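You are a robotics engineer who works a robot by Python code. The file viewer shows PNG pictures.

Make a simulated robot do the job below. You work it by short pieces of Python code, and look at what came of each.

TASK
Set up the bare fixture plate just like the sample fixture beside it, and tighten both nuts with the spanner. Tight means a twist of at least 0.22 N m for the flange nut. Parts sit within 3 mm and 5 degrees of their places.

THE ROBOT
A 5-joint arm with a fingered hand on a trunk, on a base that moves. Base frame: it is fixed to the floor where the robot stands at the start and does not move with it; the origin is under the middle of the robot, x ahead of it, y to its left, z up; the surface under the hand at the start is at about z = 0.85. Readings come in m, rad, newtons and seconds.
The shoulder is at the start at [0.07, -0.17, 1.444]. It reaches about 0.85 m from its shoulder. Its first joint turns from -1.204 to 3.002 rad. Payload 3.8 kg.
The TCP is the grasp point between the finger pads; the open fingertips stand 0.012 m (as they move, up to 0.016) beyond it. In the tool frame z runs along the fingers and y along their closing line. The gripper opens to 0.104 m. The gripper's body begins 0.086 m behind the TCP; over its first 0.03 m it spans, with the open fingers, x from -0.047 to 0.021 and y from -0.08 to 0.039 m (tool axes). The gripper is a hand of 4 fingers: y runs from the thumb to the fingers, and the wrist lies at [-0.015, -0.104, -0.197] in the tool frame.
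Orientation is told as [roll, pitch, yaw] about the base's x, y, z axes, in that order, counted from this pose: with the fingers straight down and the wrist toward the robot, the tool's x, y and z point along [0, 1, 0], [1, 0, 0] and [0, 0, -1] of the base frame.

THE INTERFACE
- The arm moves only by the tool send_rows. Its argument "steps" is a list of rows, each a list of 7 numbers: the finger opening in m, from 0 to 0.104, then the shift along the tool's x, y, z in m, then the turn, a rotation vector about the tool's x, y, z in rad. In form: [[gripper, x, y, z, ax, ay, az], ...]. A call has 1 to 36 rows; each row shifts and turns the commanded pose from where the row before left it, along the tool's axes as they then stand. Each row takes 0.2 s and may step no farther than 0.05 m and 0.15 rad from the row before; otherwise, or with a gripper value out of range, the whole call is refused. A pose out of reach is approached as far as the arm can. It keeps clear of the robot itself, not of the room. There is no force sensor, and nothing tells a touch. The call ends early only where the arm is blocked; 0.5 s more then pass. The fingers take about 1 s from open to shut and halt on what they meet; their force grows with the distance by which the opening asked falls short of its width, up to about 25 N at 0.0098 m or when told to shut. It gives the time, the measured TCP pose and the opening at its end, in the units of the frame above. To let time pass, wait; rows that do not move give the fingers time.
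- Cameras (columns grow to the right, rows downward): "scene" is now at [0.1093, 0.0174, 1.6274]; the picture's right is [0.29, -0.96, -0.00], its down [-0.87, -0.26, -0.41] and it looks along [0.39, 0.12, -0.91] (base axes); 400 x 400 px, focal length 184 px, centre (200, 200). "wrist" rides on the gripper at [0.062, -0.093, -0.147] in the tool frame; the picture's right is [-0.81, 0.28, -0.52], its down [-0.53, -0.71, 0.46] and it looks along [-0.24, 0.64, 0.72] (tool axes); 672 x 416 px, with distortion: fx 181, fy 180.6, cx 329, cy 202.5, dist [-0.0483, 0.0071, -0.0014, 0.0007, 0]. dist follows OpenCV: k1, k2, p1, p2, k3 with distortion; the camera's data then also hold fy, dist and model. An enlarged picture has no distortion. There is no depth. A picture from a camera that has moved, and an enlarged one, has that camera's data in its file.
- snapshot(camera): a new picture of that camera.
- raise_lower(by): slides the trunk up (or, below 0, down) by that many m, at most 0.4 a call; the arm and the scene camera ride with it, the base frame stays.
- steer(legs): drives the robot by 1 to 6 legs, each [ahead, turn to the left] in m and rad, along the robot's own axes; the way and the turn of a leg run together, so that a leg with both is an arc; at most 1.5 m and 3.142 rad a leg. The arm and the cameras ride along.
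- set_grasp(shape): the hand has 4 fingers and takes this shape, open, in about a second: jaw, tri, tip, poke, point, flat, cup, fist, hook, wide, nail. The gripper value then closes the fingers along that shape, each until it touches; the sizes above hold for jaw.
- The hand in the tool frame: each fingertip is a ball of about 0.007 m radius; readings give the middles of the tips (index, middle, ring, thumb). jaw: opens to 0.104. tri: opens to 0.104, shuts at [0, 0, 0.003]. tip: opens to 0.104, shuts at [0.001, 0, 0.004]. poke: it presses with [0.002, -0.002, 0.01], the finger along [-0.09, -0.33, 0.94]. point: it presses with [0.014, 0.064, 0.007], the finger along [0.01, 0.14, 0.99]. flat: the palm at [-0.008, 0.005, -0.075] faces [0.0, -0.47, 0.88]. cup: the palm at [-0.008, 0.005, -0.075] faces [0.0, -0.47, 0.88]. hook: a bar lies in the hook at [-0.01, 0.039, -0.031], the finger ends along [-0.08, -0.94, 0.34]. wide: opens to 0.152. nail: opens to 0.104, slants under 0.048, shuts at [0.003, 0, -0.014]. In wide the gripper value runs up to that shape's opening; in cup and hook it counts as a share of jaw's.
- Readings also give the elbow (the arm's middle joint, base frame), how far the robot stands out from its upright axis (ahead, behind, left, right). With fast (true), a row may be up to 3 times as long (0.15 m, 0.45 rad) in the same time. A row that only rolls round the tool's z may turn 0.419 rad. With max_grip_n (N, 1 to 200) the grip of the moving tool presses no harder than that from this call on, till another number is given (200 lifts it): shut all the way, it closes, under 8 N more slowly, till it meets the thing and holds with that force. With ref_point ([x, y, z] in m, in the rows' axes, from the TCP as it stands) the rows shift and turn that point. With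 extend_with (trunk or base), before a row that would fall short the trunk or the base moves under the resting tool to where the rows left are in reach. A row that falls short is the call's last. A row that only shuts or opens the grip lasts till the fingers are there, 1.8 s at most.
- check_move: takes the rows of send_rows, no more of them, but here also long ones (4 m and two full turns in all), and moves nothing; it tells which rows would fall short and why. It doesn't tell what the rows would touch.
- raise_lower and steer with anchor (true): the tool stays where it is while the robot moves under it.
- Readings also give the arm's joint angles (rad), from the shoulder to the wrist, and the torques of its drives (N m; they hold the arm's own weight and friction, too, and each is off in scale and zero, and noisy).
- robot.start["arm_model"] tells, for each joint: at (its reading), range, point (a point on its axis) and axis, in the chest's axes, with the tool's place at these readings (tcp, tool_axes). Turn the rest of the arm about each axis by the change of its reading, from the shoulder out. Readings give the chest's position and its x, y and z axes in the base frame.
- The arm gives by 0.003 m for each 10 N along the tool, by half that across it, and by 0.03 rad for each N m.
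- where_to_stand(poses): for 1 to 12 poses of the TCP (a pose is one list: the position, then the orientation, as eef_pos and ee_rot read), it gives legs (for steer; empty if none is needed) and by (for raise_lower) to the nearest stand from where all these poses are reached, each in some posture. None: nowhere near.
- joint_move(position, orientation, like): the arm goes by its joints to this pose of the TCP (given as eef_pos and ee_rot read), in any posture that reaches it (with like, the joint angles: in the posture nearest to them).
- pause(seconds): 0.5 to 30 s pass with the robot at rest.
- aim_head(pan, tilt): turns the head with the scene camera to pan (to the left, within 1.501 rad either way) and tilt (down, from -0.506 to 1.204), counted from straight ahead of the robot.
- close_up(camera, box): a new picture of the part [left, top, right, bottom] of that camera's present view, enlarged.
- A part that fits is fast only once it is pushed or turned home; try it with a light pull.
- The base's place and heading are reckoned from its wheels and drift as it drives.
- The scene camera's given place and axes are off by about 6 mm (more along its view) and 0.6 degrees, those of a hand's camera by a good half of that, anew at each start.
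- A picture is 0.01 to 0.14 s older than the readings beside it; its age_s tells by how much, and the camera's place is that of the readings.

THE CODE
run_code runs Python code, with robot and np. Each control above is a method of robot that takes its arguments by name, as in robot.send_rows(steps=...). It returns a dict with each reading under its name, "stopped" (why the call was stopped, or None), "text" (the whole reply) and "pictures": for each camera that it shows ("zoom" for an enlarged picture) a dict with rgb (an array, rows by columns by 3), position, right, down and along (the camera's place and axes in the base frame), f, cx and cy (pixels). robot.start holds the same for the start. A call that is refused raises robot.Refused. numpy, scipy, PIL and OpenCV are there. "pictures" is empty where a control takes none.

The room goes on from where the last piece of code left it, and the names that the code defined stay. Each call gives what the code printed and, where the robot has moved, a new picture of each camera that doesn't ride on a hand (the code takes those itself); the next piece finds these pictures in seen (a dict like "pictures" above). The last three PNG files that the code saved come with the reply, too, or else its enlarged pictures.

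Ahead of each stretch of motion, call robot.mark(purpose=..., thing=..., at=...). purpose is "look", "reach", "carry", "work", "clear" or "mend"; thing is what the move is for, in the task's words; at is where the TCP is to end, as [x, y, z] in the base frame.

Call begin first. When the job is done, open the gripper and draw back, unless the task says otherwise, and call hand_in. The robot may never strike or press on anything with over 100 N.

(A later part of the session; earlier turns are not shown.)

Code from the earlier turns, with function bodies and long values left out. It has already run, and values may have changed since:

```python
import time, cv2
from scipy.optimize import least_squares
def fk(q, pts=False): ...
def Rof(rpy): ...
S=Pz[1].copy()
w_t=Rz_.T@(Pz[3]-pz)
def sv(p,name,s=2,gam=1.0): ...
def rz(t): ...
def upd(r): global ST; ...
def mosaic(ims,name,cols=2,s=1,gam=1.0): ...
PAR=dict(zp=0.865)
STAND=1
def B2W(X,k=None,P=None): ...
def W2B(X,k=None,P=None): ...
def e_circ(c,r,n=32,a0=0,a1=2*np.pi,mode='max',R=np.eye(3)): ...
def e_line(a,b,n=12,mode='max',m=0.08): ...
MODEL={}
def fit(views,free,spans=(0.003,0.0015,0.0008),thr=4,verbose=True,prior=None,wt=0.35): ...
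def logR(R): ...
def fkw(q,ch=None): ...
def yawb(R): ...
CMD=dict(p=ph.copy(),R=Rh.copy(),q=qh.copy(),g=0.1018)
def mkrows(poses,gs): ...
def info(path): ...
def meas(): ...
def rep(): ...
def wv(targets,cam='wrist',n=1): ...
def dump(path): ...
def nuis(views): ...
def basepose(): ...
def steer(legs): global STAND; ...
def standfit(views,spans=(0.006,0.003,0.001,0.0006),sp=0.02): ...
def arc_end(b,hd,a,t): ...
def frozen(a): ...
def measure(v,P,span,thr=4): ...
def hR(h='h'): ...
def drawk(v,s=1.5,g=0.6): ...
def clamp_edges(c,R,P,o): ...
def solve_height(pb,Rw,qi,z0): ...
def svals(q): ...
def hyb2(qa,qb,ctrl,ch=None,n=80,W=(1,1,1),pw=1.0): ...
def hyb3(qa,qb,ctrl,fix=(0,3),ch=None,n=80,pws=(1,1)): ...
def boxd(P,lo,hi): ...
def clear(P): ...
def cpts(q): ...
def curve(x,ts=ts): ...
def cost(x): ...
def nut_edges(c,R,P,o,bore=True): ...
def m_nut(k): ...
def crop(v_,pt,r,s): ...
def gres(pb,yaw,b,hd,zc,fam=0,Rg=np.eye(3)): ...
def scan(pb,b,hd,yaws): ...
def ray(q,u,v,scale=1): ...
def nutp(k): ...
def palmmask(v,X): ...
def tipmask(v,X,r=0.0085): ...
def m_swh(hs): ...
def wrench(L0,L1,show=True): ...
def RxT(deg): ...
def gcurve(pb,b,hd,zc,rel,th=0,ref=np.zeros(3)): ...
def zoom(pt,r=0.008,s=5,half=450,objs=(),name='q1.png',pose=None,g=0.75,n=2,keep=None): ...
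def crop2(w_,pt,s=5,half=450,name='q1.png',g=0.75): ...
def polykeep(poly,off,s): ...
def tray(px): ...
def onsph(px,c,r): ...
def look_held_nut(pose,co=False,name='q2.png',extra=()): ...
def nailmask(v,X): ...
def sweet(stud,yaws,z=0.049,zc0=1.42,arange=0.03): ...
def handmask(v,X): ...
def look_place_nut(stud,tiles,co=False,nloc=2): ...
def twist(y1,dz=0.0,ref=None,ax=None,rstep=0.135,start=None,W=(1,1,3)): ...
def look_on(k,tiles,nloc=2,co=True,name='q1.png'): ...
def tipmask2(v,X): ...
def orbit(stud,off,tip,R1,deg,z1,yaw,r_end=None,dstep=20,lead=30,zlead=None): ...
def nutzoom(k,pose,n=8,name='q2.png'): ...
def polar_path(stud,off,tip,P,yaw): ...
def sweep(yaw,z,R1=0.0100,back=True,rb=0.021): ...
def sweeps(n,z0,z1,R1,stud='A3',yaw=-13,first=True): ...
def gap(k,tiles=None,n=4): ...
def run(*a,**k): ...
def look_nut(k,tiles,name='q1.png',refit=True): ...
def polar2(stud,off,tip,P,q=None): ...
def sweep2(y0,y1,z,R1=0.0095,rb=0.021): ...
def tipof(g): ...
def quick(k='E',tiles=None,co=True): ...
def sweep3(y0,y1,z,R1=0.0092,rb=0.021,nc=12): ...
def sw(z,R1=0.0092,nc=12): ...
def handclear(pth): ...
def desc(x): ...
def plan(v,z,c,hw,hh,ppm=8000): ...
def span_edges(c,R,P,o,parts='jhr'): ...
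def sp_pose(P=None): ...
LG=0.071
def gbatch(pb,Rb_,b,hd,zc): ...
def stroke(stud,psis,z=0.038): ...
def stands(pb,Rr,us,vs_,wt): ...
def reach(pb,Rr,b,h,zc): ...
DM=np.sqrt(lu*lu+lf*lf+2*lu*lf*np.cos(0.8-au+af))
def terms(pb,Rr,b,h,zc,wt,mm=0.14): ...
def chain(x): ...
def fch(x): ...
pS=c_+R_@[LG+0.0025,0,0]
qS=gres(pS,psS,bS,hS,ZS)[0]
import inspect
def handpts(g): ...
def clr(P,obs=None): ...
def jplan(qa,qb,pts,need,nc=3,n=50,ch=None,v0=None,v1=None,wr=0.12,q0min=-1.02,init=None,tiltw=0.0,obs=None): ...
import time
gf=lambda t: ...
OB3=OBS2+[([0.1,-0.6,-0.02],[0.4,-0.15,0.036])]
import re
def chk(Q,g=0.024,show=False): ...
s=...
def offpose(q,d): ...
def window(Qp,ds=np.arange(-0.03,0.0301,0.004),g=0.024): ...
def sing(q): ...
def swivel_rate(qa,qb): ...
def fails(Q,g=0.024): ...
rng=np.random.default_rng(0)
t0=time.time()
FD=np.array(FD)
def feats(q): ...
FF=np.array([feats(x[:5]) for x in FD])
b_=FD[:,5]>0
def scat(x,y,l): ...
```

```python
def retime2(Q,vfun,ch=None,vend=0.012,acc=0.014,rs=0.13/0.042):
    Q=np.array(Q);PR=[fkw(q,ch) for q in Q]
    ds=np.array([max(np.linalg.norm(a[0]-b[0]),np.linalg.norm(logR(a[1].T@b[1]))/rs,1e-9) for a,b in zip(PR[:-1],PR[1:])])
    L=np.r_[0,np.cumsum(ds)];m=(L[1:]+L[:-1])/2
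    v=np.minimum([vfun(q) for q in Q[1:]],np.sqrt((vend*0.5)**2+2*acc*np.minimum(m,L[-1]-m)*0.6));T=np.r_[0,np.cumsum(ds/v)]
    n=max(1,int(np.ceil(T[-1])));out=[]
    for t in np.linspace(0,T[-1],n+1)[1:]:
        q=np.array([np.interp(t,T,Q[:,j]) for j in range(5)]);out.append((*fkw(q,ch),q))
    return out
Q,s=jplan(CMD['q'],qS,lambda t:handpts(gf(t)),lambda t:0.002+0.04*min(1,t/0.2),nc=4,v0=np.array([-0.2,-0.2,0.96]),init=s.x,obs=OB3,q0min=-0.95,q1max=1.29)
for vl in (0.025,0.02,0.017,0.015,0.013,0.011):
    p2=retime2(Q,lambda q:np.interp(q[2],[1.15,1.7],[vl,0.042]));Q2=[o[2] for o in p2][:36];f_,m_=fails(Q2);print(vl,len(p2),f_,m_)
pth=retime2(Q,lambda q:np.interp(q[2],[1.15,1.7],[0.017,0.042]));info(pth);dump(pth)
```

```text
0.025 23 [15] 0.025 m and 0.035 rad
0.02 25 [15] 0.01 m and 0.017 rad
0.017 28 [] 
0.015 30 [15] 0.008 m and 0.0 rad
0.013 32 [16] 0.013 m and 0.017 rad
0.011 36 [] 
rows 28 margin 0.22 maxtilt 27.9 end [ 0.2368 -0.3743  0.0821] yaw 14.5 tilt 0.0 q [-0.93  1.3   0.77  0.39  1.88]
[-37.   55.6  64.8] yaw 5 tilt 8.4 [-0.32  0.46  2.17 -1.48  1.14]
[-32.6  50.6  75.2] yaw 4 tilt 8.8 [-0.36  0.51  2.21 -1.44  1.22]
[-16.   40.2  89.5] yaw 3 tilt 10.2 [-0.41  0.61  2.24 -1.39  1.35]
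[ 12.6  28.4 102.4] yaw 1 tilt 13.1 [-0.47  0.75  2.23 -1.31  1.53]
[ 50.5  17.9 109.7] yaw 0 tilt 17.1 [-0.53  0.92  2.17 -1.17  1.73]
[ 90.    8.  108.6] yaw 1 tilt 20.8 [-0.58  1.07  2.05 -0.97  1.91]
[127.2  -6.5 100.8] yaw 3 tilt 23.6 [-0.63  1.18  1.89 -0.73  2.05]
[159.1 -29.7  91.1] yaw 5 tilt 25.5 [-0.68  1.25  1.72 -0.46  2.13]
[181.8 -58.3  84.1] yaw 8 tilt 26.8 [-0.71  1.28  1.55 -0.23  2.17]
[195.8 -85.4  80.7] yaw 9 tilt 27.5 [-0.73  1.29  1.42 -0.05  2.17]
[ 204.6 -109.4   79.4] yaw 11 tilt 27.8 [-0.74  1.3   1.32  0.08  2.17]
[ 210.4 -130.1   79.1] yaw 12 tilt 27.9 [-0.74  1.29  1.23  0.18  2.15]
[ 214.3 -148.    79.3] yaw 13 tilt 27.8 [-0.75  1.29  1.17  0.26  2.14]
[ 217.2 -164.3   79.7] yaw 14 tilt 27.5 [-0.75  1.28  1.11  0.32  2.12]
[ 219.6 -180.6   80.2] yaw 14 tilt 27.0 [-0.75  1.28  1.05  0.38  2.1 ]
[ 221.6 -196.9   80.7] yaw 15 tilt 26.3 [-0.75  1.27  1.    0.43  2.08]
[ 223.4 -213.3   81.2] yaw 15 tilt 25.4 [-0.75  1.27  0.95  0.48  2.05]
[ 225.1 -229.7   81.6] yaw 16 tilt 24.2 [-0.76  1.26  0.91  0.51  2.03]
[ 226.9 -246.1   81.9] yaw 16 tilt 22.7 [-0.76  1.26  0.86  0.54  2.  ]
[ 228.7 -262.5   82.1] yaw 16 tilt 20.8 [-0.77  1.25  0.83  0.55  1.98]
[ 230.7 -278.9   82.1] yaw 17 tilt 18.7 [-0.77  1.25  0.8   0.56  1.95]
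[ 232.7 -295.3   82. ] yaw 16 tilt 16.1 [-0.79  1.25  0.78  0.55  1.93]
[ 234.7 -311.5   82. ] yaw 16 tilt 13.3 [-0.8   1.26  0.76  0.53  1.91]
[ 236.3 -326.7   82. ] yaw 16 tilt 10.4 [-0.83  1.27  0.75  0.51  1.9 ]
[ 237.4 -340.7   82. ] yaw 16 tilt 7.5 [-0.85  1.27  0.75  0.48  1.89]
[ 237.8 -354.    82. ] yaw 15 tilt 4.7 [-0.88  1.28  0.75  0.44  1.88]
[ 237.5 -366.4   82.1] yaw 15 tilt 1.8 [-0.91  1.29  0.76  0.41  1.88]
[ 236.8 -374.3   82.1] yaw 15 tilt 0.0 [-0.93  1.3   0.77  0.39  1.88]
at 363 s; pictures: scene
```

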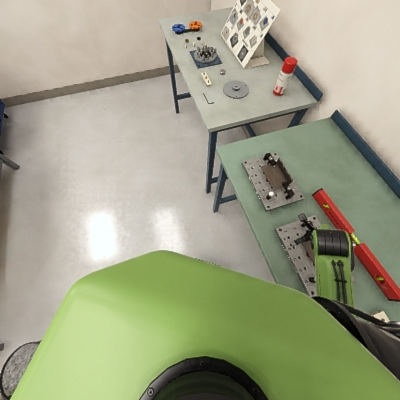

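```python
p2=retime2(Q,lambda q:np.interp(q[2],[1.15,1.7],[0.013,0.042]));Q2=[o[2] for o in p2]
print([fails(Q2) for _ in range(3)])
def ori(R):
    from scipy.spatial.transform import Rotation as Ro
    return Ro.from_matrix(R@Rof([0,0,0]).T).as_euler('xyz').tolist()
print(np.abs(Rof(ori(fkw(qS)[1]))-fkw(qS)[1]).max())
for q in list(np.linspace(CMD['q'],qS,9)[1:])+[[-0.6,1.0,0.77,0.39,1.88],[-0.3,1.0,0.77,0.39,1.88],[-0.93,0.9,0.77,0.39,1.88],[-0.93,1.3,1.3,0.39,1.88],[-0.93,1.3,0.77,-0.3,1.88]]:
    p_,R_=fkw(np.array(q));w=robot.where_to_stand(poses=[list(p_)+ori(R_)])['text'].replace('\n',' ')
    t=robot.check_move(steps=mkrows([(p_,R_)],[0.024]))['text'].split('\n')[0]
    print(np.round(q,2),w,'|',t[t.find('short by'):][:170] if 'short by' in t else t)
```

```text
[([16], '0.013 m and 0.017 rad'), ([16], '0.013 m and 0.017 rad'), ([16], '0.013 m and 0.017 rad')]
4.4233363638568335e-08
[-0.37  0.55  1.97 -1.26  1.2 ] legs: [] by: 0.0 | every row is in reach
[-0.45  0.66  1.8  -1.03  1.3 ] legs: [] by: 0.0 | every row is in reach
[-0.53  0.76  1.62 -0.79  1.4 ] legs: [] by: 0.0 | short by 0.19 m and 0.122 rad; another posture of the arm reaches the last pose; with extend_with the robot looks for a place from which the rows are in reach)
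[-0.61  0.87  1.45 -0.56  1.49] legs: [] by: 0.0 | short by 0.27 m and 0.14 rad; another posture of the arm reaches the last pose; with extend_with the robot looks for a place from which the rows are in reach)
[-0.69  0.98  1.28 -0.32  1.59] legs: [[0.0, -0.785], [0.1061, 0.0], [0.0, 0.524]] by: 0.0 | short by 0.349 m and 0.192 rad; another posture of the arm reaches the last pose; with extend_with the robot looks for a place from which the rows are in reach)
[-0.77  1.09  1.11 -0.09  1.69] legs: [[0.0, -0.262]] by: -0.1 | short by 0.408 m and 0.192 rad; another posture of the arm reaches the last pose; with extend_with the robot looks for a place from which the rows are in reach)
[-0.85  1.19  0.94  0.15  1.78] legs: [[0.0, -1.571], [0.225, 0.0], [0.0, 1.309]] by: 0.0 | short by 0.459 m and 0.209 rad; another posture of the arm reaches the last pose; with extend_with the robot looks for a place from which the rows are in reach)
[-0.93  1.3   0.77  0.39  1.88] legs: [[0.0, -1.571], [0.075, 0.0], [0.0, 1.309]] by: 0.0 | short by 0.501 m and 0.209 rad; no clear posture reaches the last pose from here; with extend_with the robot looks for a place from which the rows are in reach)
[-0.6   1.    0.77  0.39  1.88] legs: [[0.0, 0.464], [-0.1677, 0.0], [0.0, -0.726]] by: -0.2 | short by 0.406 m and 0.384 rad; another posture of the arm reaches the last pose; with extend_with the robot looks for a place from which the rows are in reach)
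[-0.3   1.    0.77  0.39  1.88] legs: [[0.0, -0.262]] by: -0.2 | short by 0.372 m and 0.663 rad; another posture of the arm reaches the last pose; with extend_with the robot looks for a place from which the rows are in reach)
[-0.93  0.9   0.77  0.39  1.88] legs: [[0.0, 0.785], [-0.4243, 0.0], [0.0, -0.785]] by: 0.0 | short by 0.506 m and 0.192 rad; another posture of the arm reaches the last pose; with extend_with the robot looks for a place from which the rows are in reach)
[-0.93  1.3   1.3   0.39  1.88] legs: [[0.15, 0.0], [0.0, -0.262]] by: 0.0 | short by 0.255 m and 0.576 rad; no clear posture reaches the last pose from here; with extend_with the robot looks for a place from which the rows are in reach)
[-0.93  1.3   0.77 -0.3   1.88] legs: [[0.0, -1.107], [0.1677, 0.0], [0.0, 1.63]] by: -0.1 | short by 0.638 m and 0.698 rad; another posture of the arm reaches the last pose; with extend_with the robot looks for a place from which the rows are in reach)
at 363 s; pictures: scene
```

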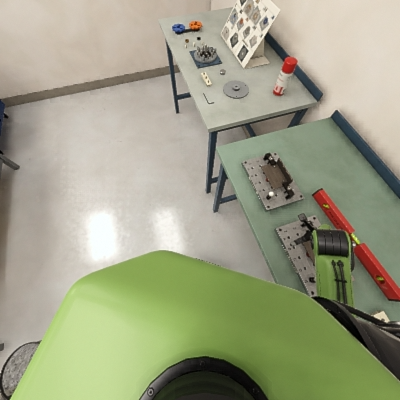

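```python
Q,s=jplan(CMD['q'],qS,lambda t:handpts(gf(t)),lambda t:0.002+0.04*min(1,t/0.2),nc=4,v0=np.array([-0.2,-0.2,0.96]),obs=OB3,q0min=-0.98,q1max=1.34)
good=[]
for vl in np.arange(0.04,0.013,-0.002):
    p2=retime2(Q,lambda q:np.interp(q[2],[1.15,1.7],[vl,0.042]));Q2=[o[2] for o in p2][:36];f_,m_=fails(Q2);print(round(vl,3),len(p2),f_,m_)
    if not f_: good.append(p2)
if good: pth=good[0];info(pth);dump(pth);print([round(clr(W2B(o[0]+handpts(gf(k/len(pth)))@o[1].T)).min()*1e3) for k,o in enumerate(pth)])
```

```text
0.04 74 [] 
0.038 76 [] 
0.036 78 [] 
0.034 81 [] 
0.032 84 [] 
0.03 87 [] 
0.028 91 [] 
0.026 95 [] 
0.024 100 [] 
0.022 106 [] 
0.02 113 [] 
0.018 122 [] 
0.016 133 [] 
0.014 146 [] 
rows 74 margin 0.04 maxtilt 108.7 end [ 0.2368 -0.3743  0.0821] yaw 14.5 tilt 0.0 q [-0.93  1.3   0.77  0.39  1.88]
[-29.2  49.4  65.1] yaw 2 tilt 8.0 [-0.3   0.47  2.15 -1.52  1.17]
[-21.6  41.7  71.6] yaw -1 tilt 7.5 [-0.32  0.51  2.17 -1.53  1.25]
[-9.9 30.5 83.1] yaw -6 tilt 7.3 [-0.33  0.57  2.19 -1.56  1.37]
[  5.   17.4 100.4] yaw -11 tilt 8.1 [-0.35  0.65  2.23 -1.6   1.53]
[ 21.    4.9 123.2] yaw -17 tilt 10.7 [-0.37  0.74  2.27 -1.65  1.7 ]
[ 36.4  -5.7 151.4] yaw -23 tilt 14.9 [-0.39  0.83  2.33 -1.71  1.87]
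[ 50.3 -13.6 188.1] yaw -27 tilt 20.0 [-0.4   0.94  2.39 -1.79  2.03]
[ 58.3 -17.2 226. ] yaw -25 tilt 22.5 [-0.39  1.04  2.46 -1.88  2.04]
[ 59.6 -17.7 236.2] yaw -20 tilt 20.6 [-0.36  1.05  2.47 -1.9   1.9 ]
[ 60.2 -17.9 236. ] yaw -14 tilt 18.4 [-0.34  1.04  2.47 -1.9   1.75]
[ 61.  -18.3 232. ] yaw -9 tilt 17.1 [-0.32  1.02  2.45 -1.89  1.6 ]
[ 62.2 -18.9 225.7] yaw -4 tilt 16.9 [-0.3   1.    2.43 -1.88  1.45]
[ 63.8 -19.8 218. ] yaw 2 tilt 18.1 [-0.29  0.97  2.4  -1.86  1.3 ]
[ 65.8 -20.9 209.1] yaw 7 tilt 20.3 [-0.28  0.95  2.37 -1.83  1.15]
[ 68.2 -22.5 199.2] yaw 13 tilt 23.2 [-0.27  0.92  2.33 -1.8   1.  ]
[ 71.  -24.4 188.3] yaw 19 tilt 26.5 [-0.26  0.89  2.3  -1.77  0.85]
[ 74.  -26.8 176.4] yaw 25 tilt 30.1 [-0.25  0.87  2.25 -1.73  0.7 ]
[ 77.2 -29.9 163.4] yaw 31 tilt 33.7 [-0.25  0.84  2.21 -1.69  0.56]
[ 80.5 -33.7 149.3] yaw 37 tilt 37.4 [-0.25  0.81  2.16 -1.65  0.42]
[ 83.7 -38.5 133.9] yaw 43 tilt 40.9 [-0.25  0.78  2.11 -1.61  0.28]
[ 86.7 -44.4 117.2] yaw 50 tilt 44.4 [-0.25  0.76  2.06 -1.57  0.14]
[ 89.2 -52.   99. ] yaw 57 tilt 47.7 [-0.25  0.73  2.   -1.52  0.01]
[ 91.  -61.5  79.3] yaw 64 tilt 50.9 [-0.26  0.71  1.94 -1.47 -0.12]
[ 91.8 -73.7  57.8] yaw 71 tilt 53.9 [-0.27  0.69  1.87 -1.41 -0.25]
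[ 91.2 -89.4  34.6] yaw 79 tilt 56.7 [-0.29  0.66  1.8  -1.36 -0.38]
[  88.6 -109.9    9.9] yaw 86 tilt 59.4 [-0.31  0.64  1.72 -1.3  -0.5 ]
[  83.4 -136.7  -16. ] yaw 93 tilt 61.9 [-0.33  0.63  1.64 -1.24 -0.61]
[  75.8 -169.2  -40.2] yaw 100 tilt 64.1 [-0.36  0.62  1.55 -1.18 -0.7 ]
[  66.9 -204.1  -59.5] yaw 105 tilt 66.2 [-0.39  0.61  1.47 -1.13 -0.77]
[  57.1 -240.9  -73.9] yaw 109 tilt 68.1 [-0.42  0.61  1.4  -1.09 -0.81]
[  47.1 -278.9  -83.3] yaw 112 tilt 70.1 [-0.46  0.61  1.34 -1.06 -0.84]
[  37.3 -317.6  -87.9] yaw 114 tilt 72.3 [-0.49  0.62  1.28 -1.03 -0.84]
[  28.  -356.5  -87.7] yaw 115 tilt 74.8 [-0.53  0.63  1.22 -1.01 -0.83]
[  19.5 -395.1  -83. ] yaw 114 tilt 77.5 [-0.56  0.65  1.17 -1.   -0.81]
[  12.  -433.   -73.9] yaw 113 tilt 80.6 [-0.59  0.67  1.13 -0.99 -0.77]
[   6.  -469.8  -60.4] yaw 110 tilt 84.0 [-0.63  0.69  1.09 -0.99 -0.72]
[   1.4 -505.1  -42.8] yaw 107 tilt 87.8 [-0.67  0.71  1.05 -0.99 -0.65]
[  -1.2 -538.2  -21.2] yaw 101 tilt 91.8 [-0.7   0.74  1.02 -1.   -0.56]
[  -1.7 -568.7    4.2] yaw 94 tilt 96.0 [-0.74  0.77  0.99 -1.02 -0.46]
[   0.2 -594.1   31.3] yaw 86 tilt 100.0 [-0.78  0.8   0.97 -1.05 -0.35]
[   4.  -613.1   57.1] yaw 76 tilt 103.3 [-0.81  0.84  0.96 -1.08 -0.23]
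[   9.4 -626.8   81. ] yaw 66 tilt 105.8 [-0.84  0.87  0.95 -1.12 -0.11]
[  16.  -636.2  102.9] yaw 55 tilt 107.5 [-0.87  0.9   0.95 -1.15  0.01]
[  23.5 -642.   122.8] yaw 45 tilt 108.5 [-0.89  0.93  0.95 -1.19  0.13]
[  31.8 -645.   140.8] yaw 34 tilt 108.7 [-0.91  0.96  0.96 -1.23  0.25]
[  40.9 -645.5  156.8] yaw 24 tilt 108.3 [-0.93  0.99  0.97 -1.26  0.36]
[  50.5 -643.9  171. ] yaw 15 tilt 107.3 [-0.95  1.02  0.98 -1.3   0.48]
[  60.7 -640.4  183.5] yaw 6 tilt 105.8 [-0.96  1.05  0.99 -1.34  0.6 ]
[  71.4 -635.4  194.4] yaw -1 tilt 103.8 [-0.97  1.08  1.   -1.37  0.72]
[  82.5 -628.9  203.8] yaw -8 tilt 101.5 [-0.99  1.1   1.02 -1.41  0.83]
[  94.  -621.3  211.9] yaw -15 tilt 99.0 [-1.    1.13  1.04 -1.44  0.95]
[ 105.9 -612.4  218.7] yaw -20 tilt 96.2 [-1.01  1.15  1.06 -1.47  1.07]
[ 118.1 -602.4  224.2] yaw -24 tilt 93.2 [-1.01  1.18  1.08 -1.5   1.18]
[ 130.8 -591.5  228.4] yaw -28 tilt 90.1 [-1.02  1.2   1.1  -1.53  1.3 ]
[ 143.8 -579.6  231.4] yaw -31 tilt 86.8 [-1.02  1.23  1.12 -1.54  1.41]
[ 157.3 -566.7  233.1] yaw -34 tilt 83.4 [-1.02  1.25  1.14 -1.56  1.52]
[ 171.3 -553.   233.1] yaw -36 tilt 79.8 [-1.03  1.27  1.16 -1.56  1.64]
[ 186.  -538.5  231.2] yaw -37 tilt 76.0 [-1.02  1.29  1.18 -1.55  1.74]
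[ 201.3 -523.2  227. ] yaw -37 tilt 71.8 [-1.02  1.31  1.2  -1.53  1.85]
[ 217.4 -507.3  219.8] yaw -37 tilt 67.2 [-1.01  1.33  1.21 -1.48  1.95]
[ 233.8 -491.3  208.9] yaw -36 tilt 62.0 [-1.01  1.34  1.21 -1.41  2.03]
[ 249.5 -475.6  194.8] yaw -34 tilt 56.3 [-1.    1.35  1.21 -1.31  2.09]
[ 263.2 -461.1  178. ] yaw -31 tilt 50.3 [-0.99  1.36  1.19 -1.18  2.13]
[ 274.  -447.7  160.3] yaw -28 tilt 44.2 [-0.98  1.36  1.17 -1.04  2.15]
[ 281.4 -435.4  143.1] yaw -24 tilt 38.2 [-0.97  1.36  1.13 -0.89  2.16]
[ 285.3 -424.2  127.2] yaw -20 tilt 32.4 [-0.96  1.35  1.1  -0.73  2.14]
[ 285.9 -414.   113.2] yaw -15 tilt 26.9 [-0.95  1.35  1.05 -0.57  2.12]
[ 283.5 -404.7  101.5] yaw -10 tilt 21.6 [-0.95  1.34  1.01 -0.4   2.09]
[ 278.1 -396.3   92.2] yaw -5 tilt 16.6 [-0.94  1.33  0.96 -0.24  2.05]
[ 270.  -389.    85.7] yaw -0 tilt 11.8 [-0.94  1.33  0.91 -0.07  2.01]
[ 260.2 -383.    82.1] yaw 5 tilt 7.5 [-0.94  1.32  0.86  0.09  1.97]
[ 250.7 -378.7   81. ] yaw 9 tilt 4.1 [-0.94  1.31  0.82  0.22  1.93]
[ 244.  -376.5   81.2] yaw 12 tilt 2.0 [-0.94  1.31  0.79  0.3   1.91]
[ 236.8 -374.3   82.1] yaw 15 tilt 0.0 [-0.93  1.3   0.77  0.39  1.88]
[14, 6, 16, 39, 69, 98, 122, 153, 160, 159, 155, 149, 142, 135, 127, 119, 109, 100, 89, 78, 68, 52, 35, 28, 16, -4, -12, -13, -7, -10, -1, 3, 3, -2, -11, -6, 11, -1, -13, -14, 11, 37, 62, 86, 109, 131, 132, 133, 135, 136, 138, 140, 143, 147, 151, 155, 160, 166, 172, 168, 160, 155, 152, 150, 149, 134, 122, 111, 104, 98, 96, 96, 97, 98]
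at 363 s; pictures: scene
```

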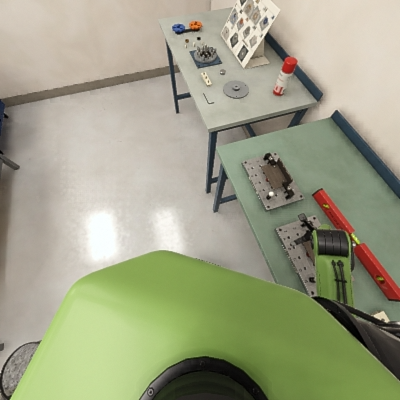

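```python
from math import comb
def ctrl_from(Qs,nc):
    Qs=np.array(Qs);m=nc+1;d=np.r_[0,np.cumsum(np.linalg.norm(np.diff(Qs,axis=0),axis=1))];ts=d/d[-1]
    B=np.array([[comb(m,k)*t**k*(1-t)**(m-k) for k in range(m+1)] for t in ts])
    return np.linalg.lstsq(B[:,1:-1],Qs-np.outer(B[:,0],Qs[0])-np.outer(B[:,-1],Qs[-1]),rcond=None)[0].ravel()
Qg=[CMD['q'],[-0.31,0.5,2.21,-1.56,1.13],[-0.38,0.69,2.24,-1.53,1.26],[-0.49,0.95,2.15,-1.4,1.45],[-0.61,1.16,1.98,-1.21,1.65],[-0.7,1.3,1.75,-0.95,1.8],[-0.77,1.36,1.46,-0.6,1.89],[-0.82,1.36,1.12,-0.13,1.92],[-0.87,1.33,0.86,0.26,1.9],qS]
Q,s=jplan(CMD['q'],qS,lambda t:handpts(gf(t)),lambda t:0.002+0.04*min(1,t/0.2),nc=4,v0=np.array([-0.2,-0.2,0.96]),obs=OB3,q0min=-0.98,q1max=1.345,init=ctrl_from(Qg,4))
good=[]
for vl in np.arange(0.04,0.013,-0.002):
    p2=retime2(Q,lambda q:np.interp(q[2],[1.15,1.7],[vl,0.042]));Q2=[o[2] for o in p2][:36];f_,m_=fails(Q2);print(round(vl,3),len(p2),f_,m_)
    if not f_ and len(p2)<=36: good.append(p2)
if good: pth=good[0];info(pth);dump(pth);print([round(clr(W2B(o[0]+handpts(gf(k/len(pth)))@o[1].T)).min()*1e3) for k,o in enumerate(pth)])
```

```text
0.04 19 [15, 17] 0.035 m and 0.052 rad
0.038 19 [15, 17] 0.035 m and 0.052 rad
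0.036 19 [15, 17] 0.035 m and 0.052 rad
0.034 19 [15, 17] 0.035 m and 0.052 rad
0.032 20 [15, 16, 17] 0.032 m and 0.052 rad
0.03 20 [15, 16, 17] 0.03 m and 0.052 rad
0.028 20 [15, 16, 17] 0.029 m and 0.052 rad
0.026 21 [15, 16, 17, 18] 0.026 m and 0.052 rad
0.024 21 [15, 16, 17, 18] 0.025 m and 0.035 rad
0.022 22 [15, 16, 17, 18, 20] 0.022 m and 0.035 rad
0.02 22 [15, 18] 0.011 m and 0.017 rad
0.018 23 [15, 18, 22] 0.01 m and 0.017 rad
0.016 24 [16, 19, 21] 0.016 m and 0.035 rad
0.014 26 [] 
rows 26 margin 0.22 maxtilt 15.9 end [ 0.2368 -0.3743  0.0821] yaw 14.5 tilt 0.0 q [-0.93  1.3   0.77  0.39  1.88]
[-37.   54.1  69. ] yaw 5 tilt 7.9 [-0.3   0.45  2.18 -1.53  1.11]
[-29.8  45.1  82.4] yaw 5 tilt 5.9 [-0.32  0.5   2.22 -1.55  1.14]
[-12.6  30.1  94.3] yaw 5 tilt 2.7 [-0.34  0.59  2.24 -1.55  1.2 ]
[ 13.1  10.3 103.9] yaw 4 tilt 1.9 [-0.39  0.7   2.23 -1.51  1.28]
[ 45.6 -12.7 110.5] yaw 4 tilt 6.2 [-0.44  0.84  2.2  -1.45  1.38]
[ 79.6 -35.4 113.1] yaw 4 tilt 10.0 [-0.5   0.97  2.14 -1.37  1.48]
[114.1 -57.5 112.2] yaw 4 tilt 13.0 [-0.56  1.08  2.05 -1.27  1.59]
[148.2 -79.9 108.7] yaw 4 tilt 14.9 [-0.61  1.18  1.95 -1.16  1.68]
[ 181.3 -103.4  103.5] yaw 4 tilt 15.9 [-0.66  1.25  1.83 -1.02  1.76]
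[ 212.5 -129.2   97.7] yaw 4 tilt 15.9 [-0.7   1.3   1.69 -0.86  1.83]
[ 237.9 -155.3   92.6] yaw 5 tilt 15.2 [-0.73  1.33  1.56 -0.7   1.87]
[ 255.9 -179.6   89.1] yaw 6 tilt 14.0 [-0.75  1.34  1.44 -0.55  1.9 ]
[ 267.6 -201.4   86.9] yaw 7 tilt 12.8 [-0.77  1.35  1.33 -0.41  1.91]
[ 274.5 -220.3   85.6] yaw 8 tilt 11.6 [-0.78  1.35  1.25 -0.29  1.92]
[ 277.9 -236.1   85. ] yaw 9 tilt 10.5 [-0.79  1.35  1.18 -0.2   1.92]
[ 279.2 -249.9   84.8] yaw 9 tilt 9.6 [-0.79  1.34  1.12 -0.11  1.92]
[ 278.9 -263.5   84.7] yaw 10 tilt 8.7 [-0.8   1.34  1.06 -0.03  1.92]
[ 277.2 -277.    84.8] yaw 11 tilt 7.8 [-0.81  1.33  1.01  0.05  1.91]
[ 274.1 -290.3   85. ] yaw 12 tilt 7.0 [-0.82  1.33  0.96  0.12  1.91]
[ 270.  -303.4   85.1] yaw 13 tilt 6.1 [-0.83  1.32  0.91  0.19  1.9 ]
[ 265.1 -316.1   85.1] yaw 13 tilt 5.3 [-0.84  1.32  0.87  0.25  1.89]
[ 259.5 -328.6   85. ] yaw 14 tilt 4.4 [-0.86  1.31  0.84  0.29  1.89]
[ 253.6 -340.8   84.6] yaw 14 tilt 3.4 [-0.88  1.31  0.81  0.33  1.89]
[ 247.5 -353.    83.9] yaw 15 tilt 2.3 [-0.89  1.31  0.79  0.36  1.88]
[ 241.3 -365.2   83. ] yaw 15 tilt 1.0 [-0.92  1.3   0.77  0.38  1.88]
[ 236.8 -374.3   82.1] yaw 15 tilt 0.0 [-0.93  1.3   0.77  0.39  1.88]
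[15, 20, 29, 48, 62, 41, 44, 71, 58, 52, 48, 50, 56, 61, 66, 71, 78, 86, 94, 99, 100, 100, 100, 99, 99, 98]
at 363 s; pictures: scene
```

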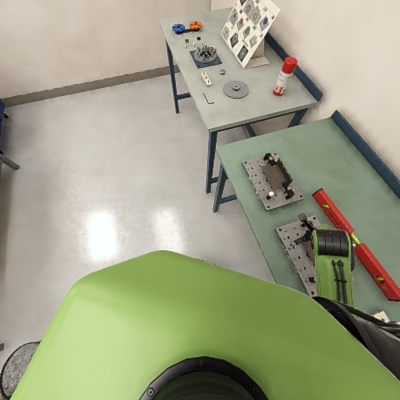

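```python
robot.mark(purpose='reach',thing='spanner',at=B2W(pS).tolist())
n=len(pth);r=run(pth,g=[gf(min(1,(k+1)/19)) for k in range(n)],soft=True)
print(ST['elbow'],ST['stands out'],ST['joint angles'],ST['fingertips'],CMD['q'],ST['chest position'])
b=robot.snapshot(camera='wrist')['pictures']['wrist'];sv(b,'b.png',1.5,0.8)
```

```text
t 369.1 bench mm [ 238.6 -376.4   80.1] err mm [ 1.8 -2.1 -2. ] rot err [5. 0. 4.] yaw 14.8 tilt 0.3 open 0.0228 chest z 1.3996 tq [-2.27, 11.32, -2.95, -0.23, 0.1]
[0.3641, -0.1964, 1.3179] [0.272, 0.272, 0.309, 0.828] [-0.93, 1.3, 0.0, 0.754, 0.0, 0.4, 1.878] [[0.0025, 0.0188, -0.0132], [-0.0096, -0.0037, -0.0474], [-0.0252, -0.007, -0.0553], [0.0022, -0.0202, -0.015]] [-0.9367  1.3048  0.766   0.3868  1.8846] [-0.1214, -0.0919, 1.3996]
at 369 s; pictures: scene, b.png
```

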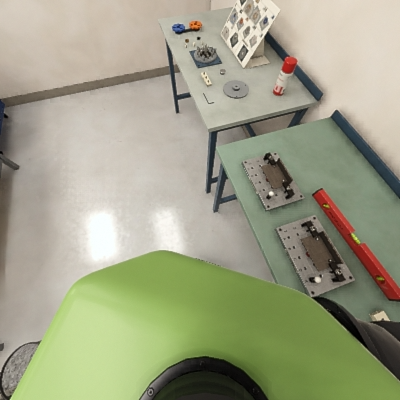

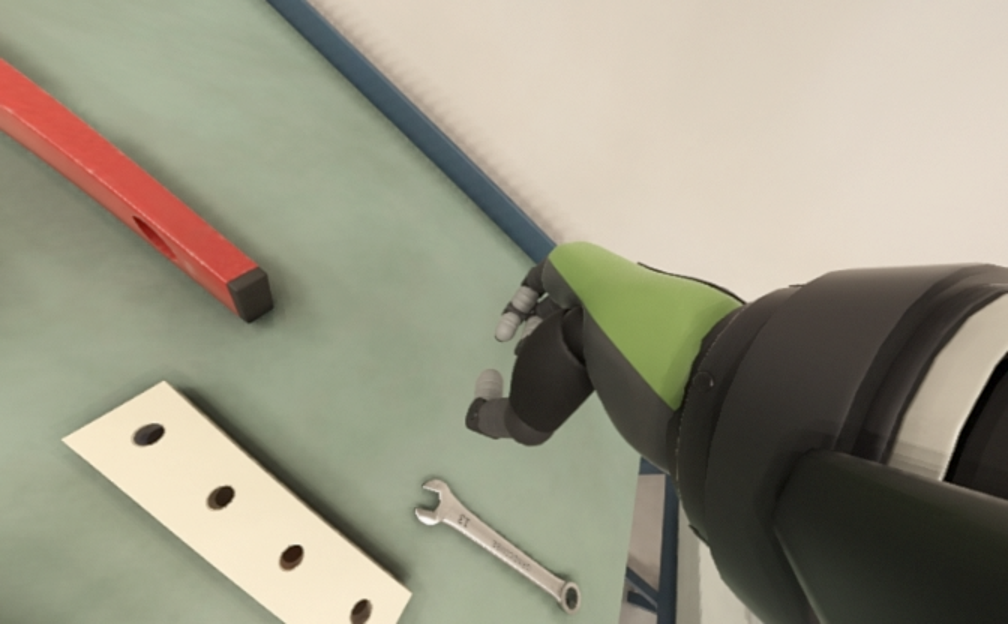

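```python
cS,RS=sp_pose()
def spviews(n=2,rack=True):
    cS,RS=sp_pose()
    T=[(cS+RS@[0.005,0,0],0.025,['spj']),(cS+RS@[0.075,0,0],0.05,['sph']),(cS+RS@[0.148,0,0],0.02,['spr'])]
    if rack: T.append(([0.1,-0.34,0],0.1,['rackholes']))
    return wv(T,n=n)
for k_,pt in (('spj','j'),('sph','h'),('spr','r')): MODEL[k_]=(lambda pt:lambda P,o:span_edges(*sp_pose(P),P,o,pt))(pt)
SV1=spviews()
mosaic([drawk(v,1.1,0.9) for v in SV1],'a.png',2)
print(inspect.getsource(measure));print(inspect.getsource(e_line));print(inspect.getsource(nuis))
```

```text
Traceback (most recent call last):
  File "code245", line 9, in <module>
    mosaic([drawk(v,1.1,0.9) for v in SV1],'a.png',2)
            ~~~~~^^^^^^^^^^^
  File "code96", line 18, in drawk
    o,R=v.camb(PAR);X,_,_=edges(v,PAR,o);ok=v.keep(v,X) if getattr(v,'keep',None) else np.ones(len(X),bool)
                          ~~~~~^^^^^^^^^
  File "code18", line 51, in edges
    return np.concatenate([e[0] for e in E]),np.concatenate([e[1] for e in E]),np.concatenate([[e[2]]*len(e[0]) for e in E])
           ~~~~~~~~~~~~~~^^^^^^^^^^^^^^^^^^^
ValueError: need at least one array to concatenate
at 369 s; pictures: 2260_zoom.png, 2261_zoom.png, 2262_zoom.png
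```

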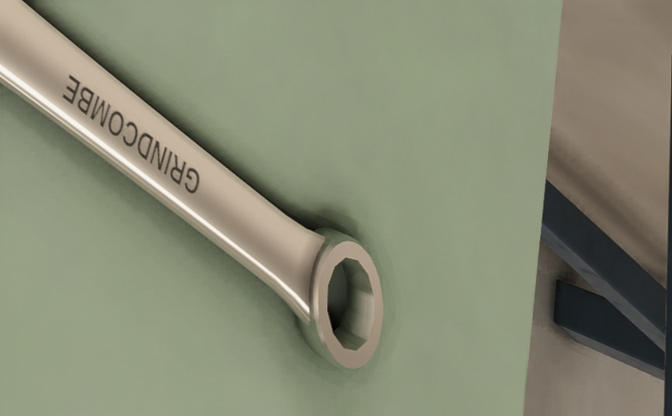

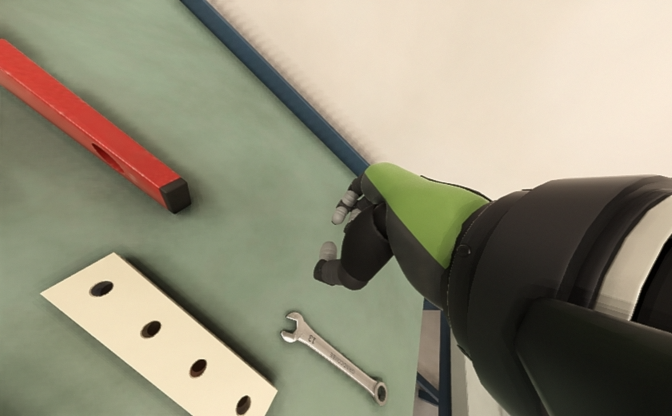

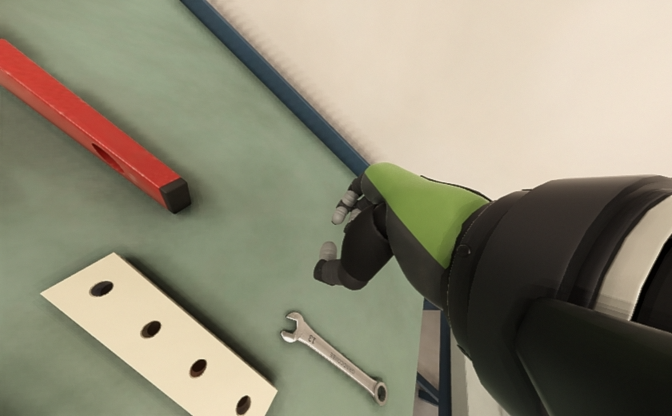

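```python
mosaic([drawk(v,1.1,0.9) for v in SV1[:3]],'a.png',2)
```

```text
at 369 s; pictures: a.png
```

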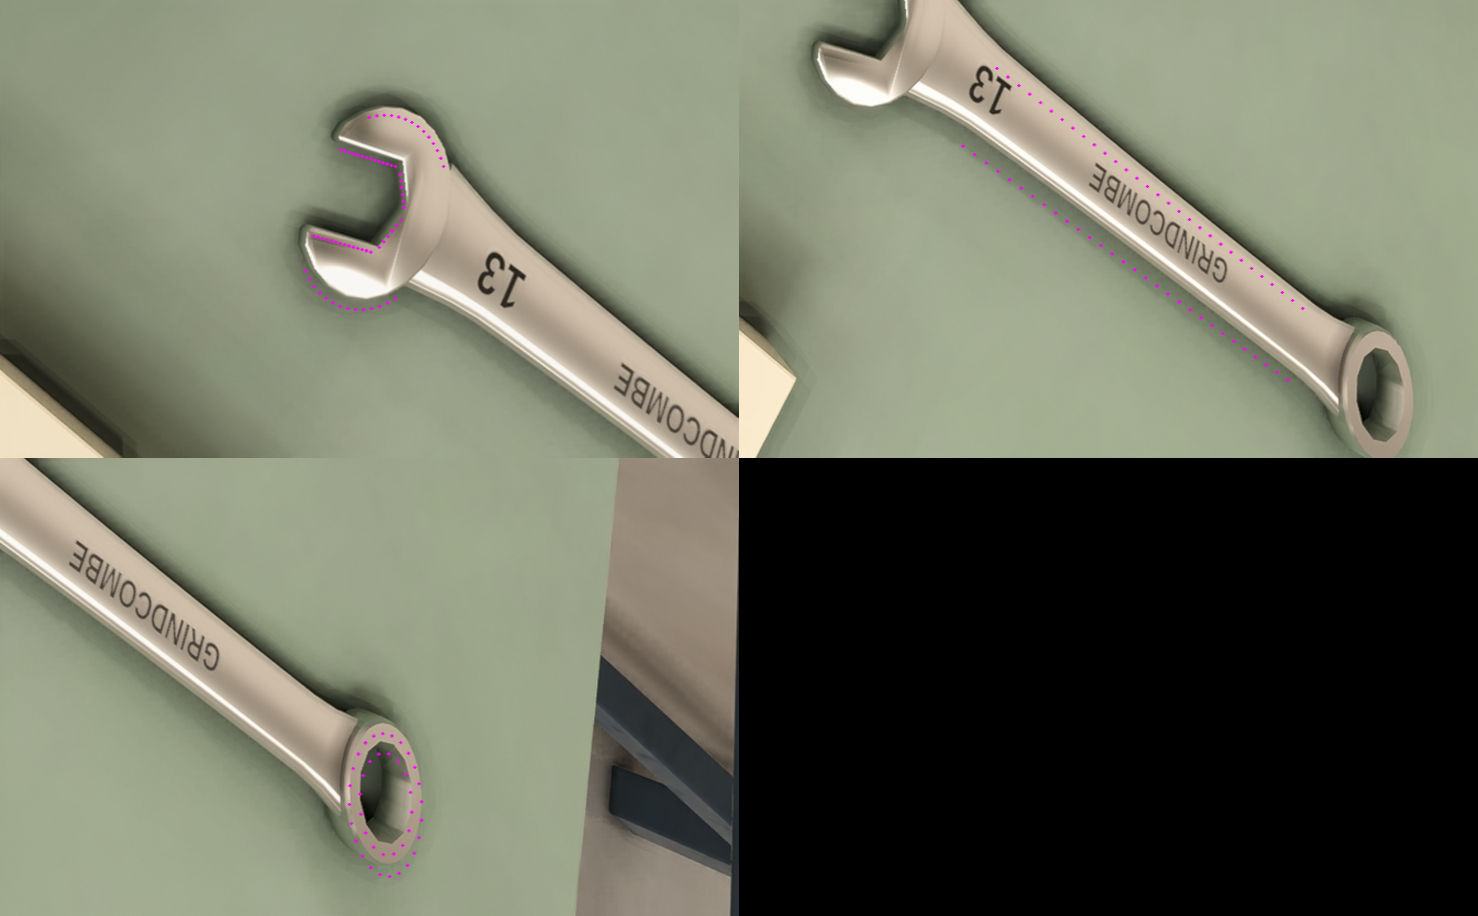

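```python
SV1=SV1[:3]
big=wv([(cS+RS@[0.072,0,0],0.062,[])],n=3)[0]
def plansp(v,z=0.0,x0=-0.02,x1=0.17,hw=0.025,ppm=7000,pose=None):
    c,R=pose or sp_pose();q=v.pb();xx,yy=np.meshgrid(np.arange(x0,x1,1/ppm),np.arange(hw,-hw,-1/ppm));X=c+np.stack([xx,yy,np.full_like(xx,z)],-1)@R.T
    cc=(X-q['position'])@np.stack([q['right'],q['down'],q['along']],1);m=np.stack([q['f']*cc[...,0]/cc[...,2]+q['cx']-.5,q['f']*cc[...,1]/cc[...,2]+q['cy']-.5],-1).astype(np.float32)
    im=np.ascontiguousarray(np.clip(cv2.remap(np.asarray(q['rgb'],np.float32),m[...,0],m[...,1],cv2.INTER_CUBIC),0,255).astype(np.uint8))
    for x in np.arange(np.ceil(x0*100)/100,x1,0.01):
        for y in np.arange(-0.02,0.021,0.01): cv2.circle(im,(int((x-x0)*ppm),int((hw-y)*ppm)),2 if abs(y)>1e-6 else 3,(255,0,255),-1)
    return im
fit([SV1[0],SV1[2]],{'ju':.003,'jv':.003,'ja':.02,'jL':.003},(0.003,0.0015,0.0008,0.0004),thr=2.5)
mosaic([plansp(big,0.0),plansp(big,0.0028),np.hstack([drawk(SV1[0],0.98,0.9),drawk(SV1[2],0.98,0.9)])],'a.png',1)
o,Rc_=big.camb(PAR);print(o,sp_pose()[1].T@(o-sp_pose()[0]))
```

```text
views [(60, 1.27), (38, 0.62)]
ju=169.39(0.03)  jv=-424.66(0.07)  ja=-1508.26(0.36)  jL=150.33(0.09)
[ 0.1358 -0.3399  0.2289] [-0.0839 -0.0283  0.2471]
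at 369 s; pictures: a.png
```

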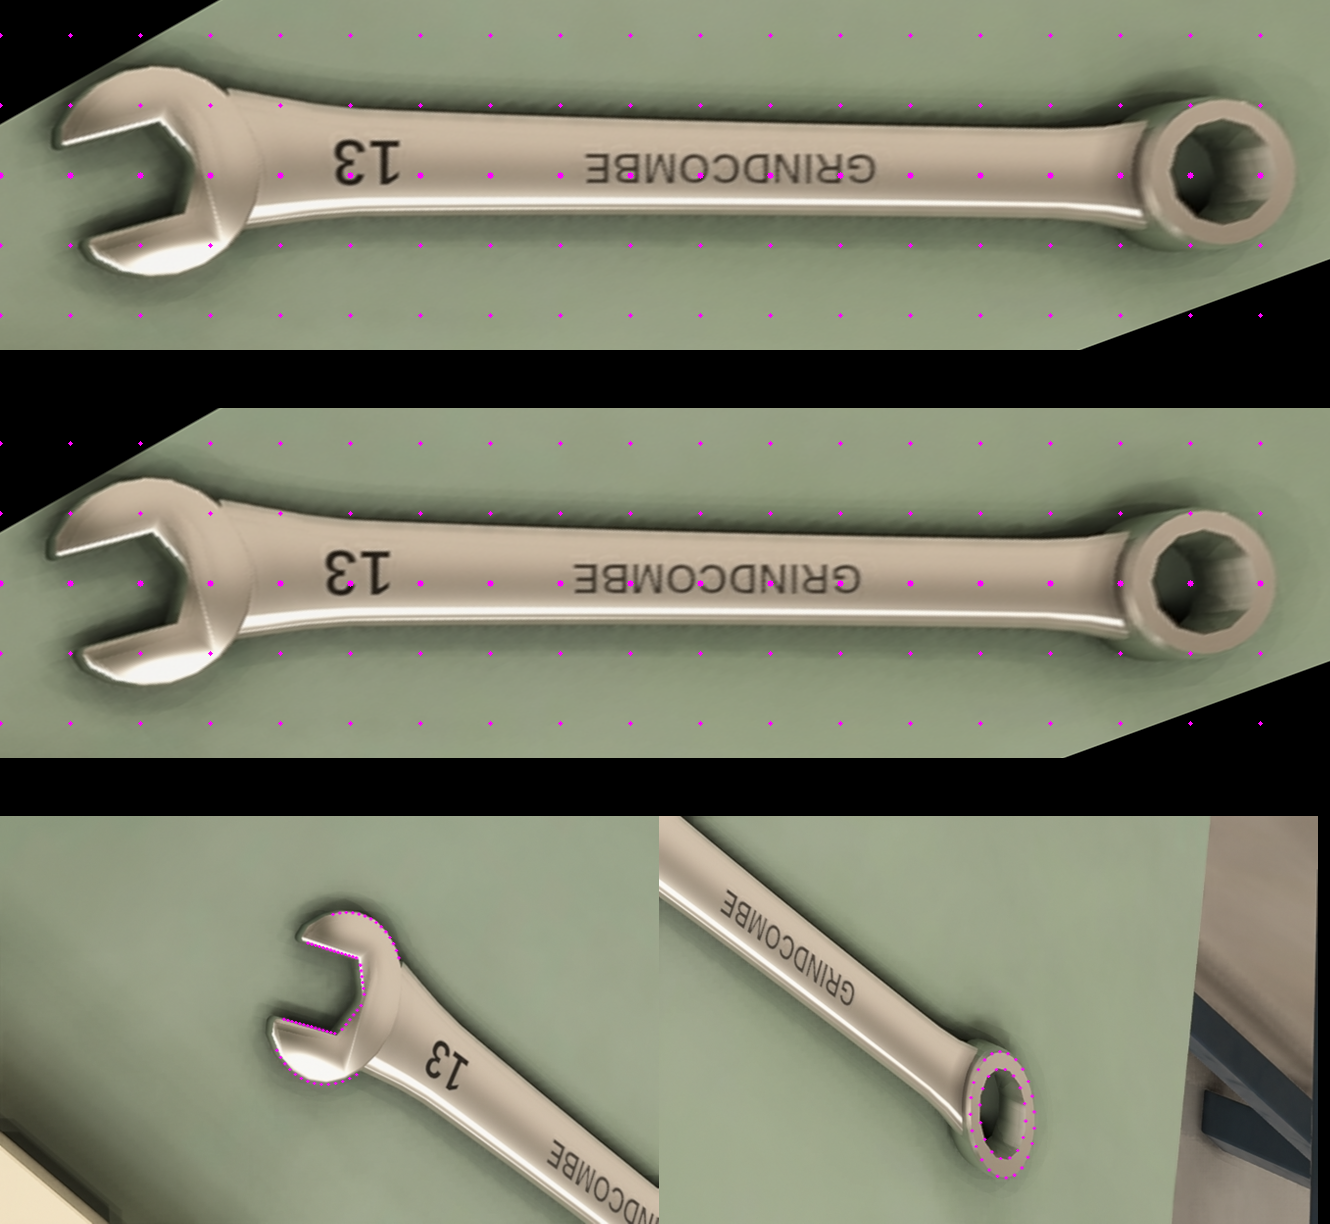

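```python
PAR.update(jo=0.0017,jo2=0.0004,jh=0.0078,jh2=0.0063)
def span_edges(c,R,P,o,parts='jhr'):
    T=lambda *a:c+R@np.array(a);oc=frozen(R.T@(o-c));E=[];W_,A,Z=P['jW'],P['jA'],P['jT'];Rj=R@rz(A);J=lambda *a:c+Rj@np.array(a);oj=rz(-0.25)@oc
    if 'j' in parts:
        D=P['jD'];x1=D-W_*np.tan(np.pi/6)
        for s in(1,-1):
            far=s*oj[1]<W_
            E.append(e_line(J(-P['jTip'],s*W_,Z),J(x1,s*W_,Z),14,'near' if far else 'max',0.06))
            E.append(e_line(J(x1,s*W_,Z),J(D,0,Z),6,'near',0.15))
        for a0,a1 in((0.75,2.2),(-2.2,-0.75)): E.append(e_circ(T(P['jC'],P['jCy'],Z),P['jR'],14,a0+0.15,a1+0.15,'near',R))
    if 'h' in parts:
        for s in(1,-1): E.append(e_line(T(0.032,P['jo']+s*P['jh'],0),T(0.128,P['jo2']+s*P['jh2'],0),30,'near',0.0))
    if 'r' in parts:
        E.append(e_circ(T(P['jL'],0,P['jt']),P['jr'],24,mode='near',R=R));E.append(e_circ(T(P['jL'],0,P['jt']),0.0073,16,mode='max',R=R))
    return E
PAR['jCy']=0.0
fit(SV1,{'ju':.003,'jv':.003,'ja':.02,'jL':.003,'jo':.001,'jo2':.001,'jh':.001,'jh2':.001,'jC':.001,'jCy':.001,'jR':.001,'jW':.0005,'jA':.03,'jD':.001},(0.0008,0.0005,0.0003),thr=2.5)
mosaic([drawk(v,1.1,0.9) for v in SV1],'a.png',2)
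def pinch_target():
    c,R=sp_pose();f=(LG-0.032)/0.096;y=PAR['jo']*(1-f)+PAR['jo2']*f;a=PAR['ja']+(PAR['jo2']-PAR['jo'])/0.096
    return c+R@[LG,y,0],np.degrees(a)+90
pt,ps=pinch_target();print(pt,ps)
b0,h0=basepose();tb,Rt=SV1[0].toolb();mid=tb+Rt@[0.0025,-0.0007,0]
def after(x):
    b1,h1=arc_end(b0,h0,*x);return b1+(rz(x[1])@(mid-np.r_[b0[:2],0]))[:2],yawb(meas()[1])+np.degrees(x[1])
x=least_squares(lambda x:after(x)[0]-pt[:2],[0.01,-0.19]).x;print(x,np.degrees(x[1]),after(x),tb)
```

```text
views [(66, 0.35), (60, 0.77), (38, 0.63)]
ju=169.22(0.21)  jv=-424.51(0.64)  ja=-1507.23(1.17)  jL=150.49(0.64)  jo=1.96(0.16)  jo2=0.34(0.08)  jh=7.35(0.06)  jh2=6.18(0.06)  jC=1.30(0.65)  jCy=0.39(0.17)  jR=14.66(0.03)  jW=6.74(0.03)  jA=252.51(7.68)  jD=7.58(0.67)
[ 0.175  -0.4953 -0.0164] 2.675484717900062
[ 0.0204 -0.1976] -11.31948238820326 (array([ 0.175 , -0.4953]), np.float64(3.446212369686478)) [ 0.2375 -0.3768  0.0805]
at 369 s; pictures: a.png
```

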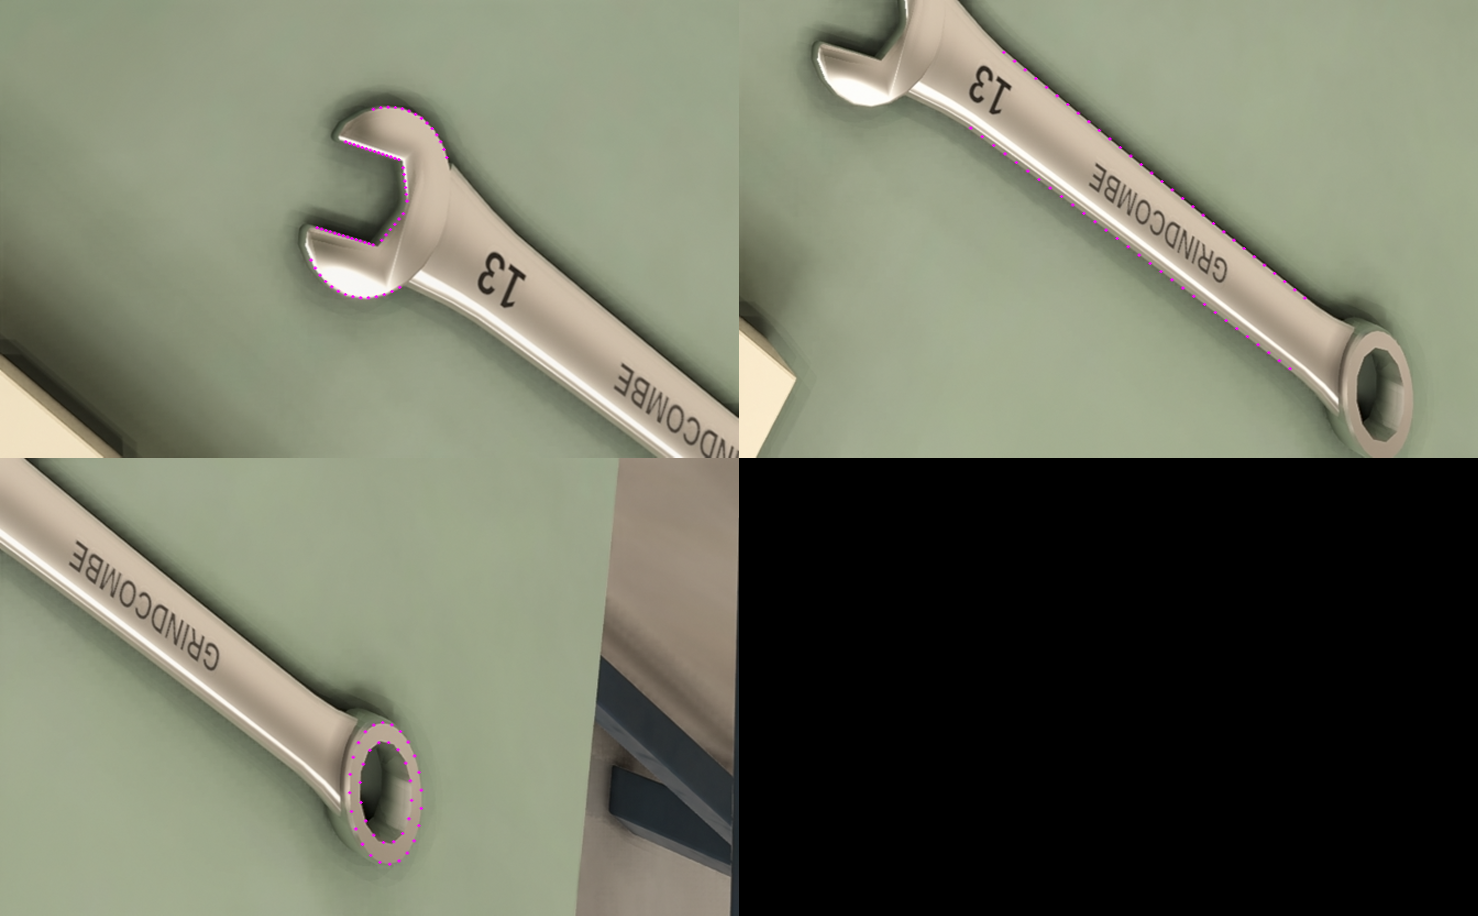

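```python
pS=np.r_[pt[:2],-0.0262];robot.mark(purpose='reach',thing='spanner',at=B2W(pS).tolist())
r=steer([[float(x[0]),float(x[1])]])
s_=wv([([0,0.34,0.015],0.13,['sholes'])],'scene');standfit(s_);print(basepose());rep()
SV2=spviews(rack=False)
mosaic([drawk(v,1.1,0.9) for v in SV2]+[drawk(s_[0],1.1,0.9)],'a.png',2)
```

```text
cmd vs model [-0.3 -2.9 -0.8] q diff [ 0.002 -0.     0.004 -0.006 -0.001] fit 0.54
base (array([-0.4746, -0.0526,  0.5311]), np.float64(43.9217379740254))
t 370.4 bench mm [ 175.7 -496.3   81.1] err mm [-0.9 -0.6 -0.3] rot err [ 1. -1. -2.] yaw 3.1 tilt 0.3 open 0.0228 chest z 1.3986 tq [-2.29, 11.44, -3.17, -0.27, 0.09]
stand change [ 0.3 -0.7 -0.4] med [0.54] {'s208': [-0.0, 0.0, 0.1, -0.2, -0.2, 0.1]}
(array([-0.4746, -0.0521,  0.5311]), np.float64(43.94289673713256))
t 370.4 bench mm [ 175.9 -495.5   81.1] err mm [-0.9 -0.6 -0.3] rot err [ 1. -1. -2.] yaw 3.2 tilt 0.3 open 0.0228 chest z 1.3986 tq [-2.29, 11.44, -3.17, -0.27, 0.09]
at 370 s; pictures: scene, a.png
```

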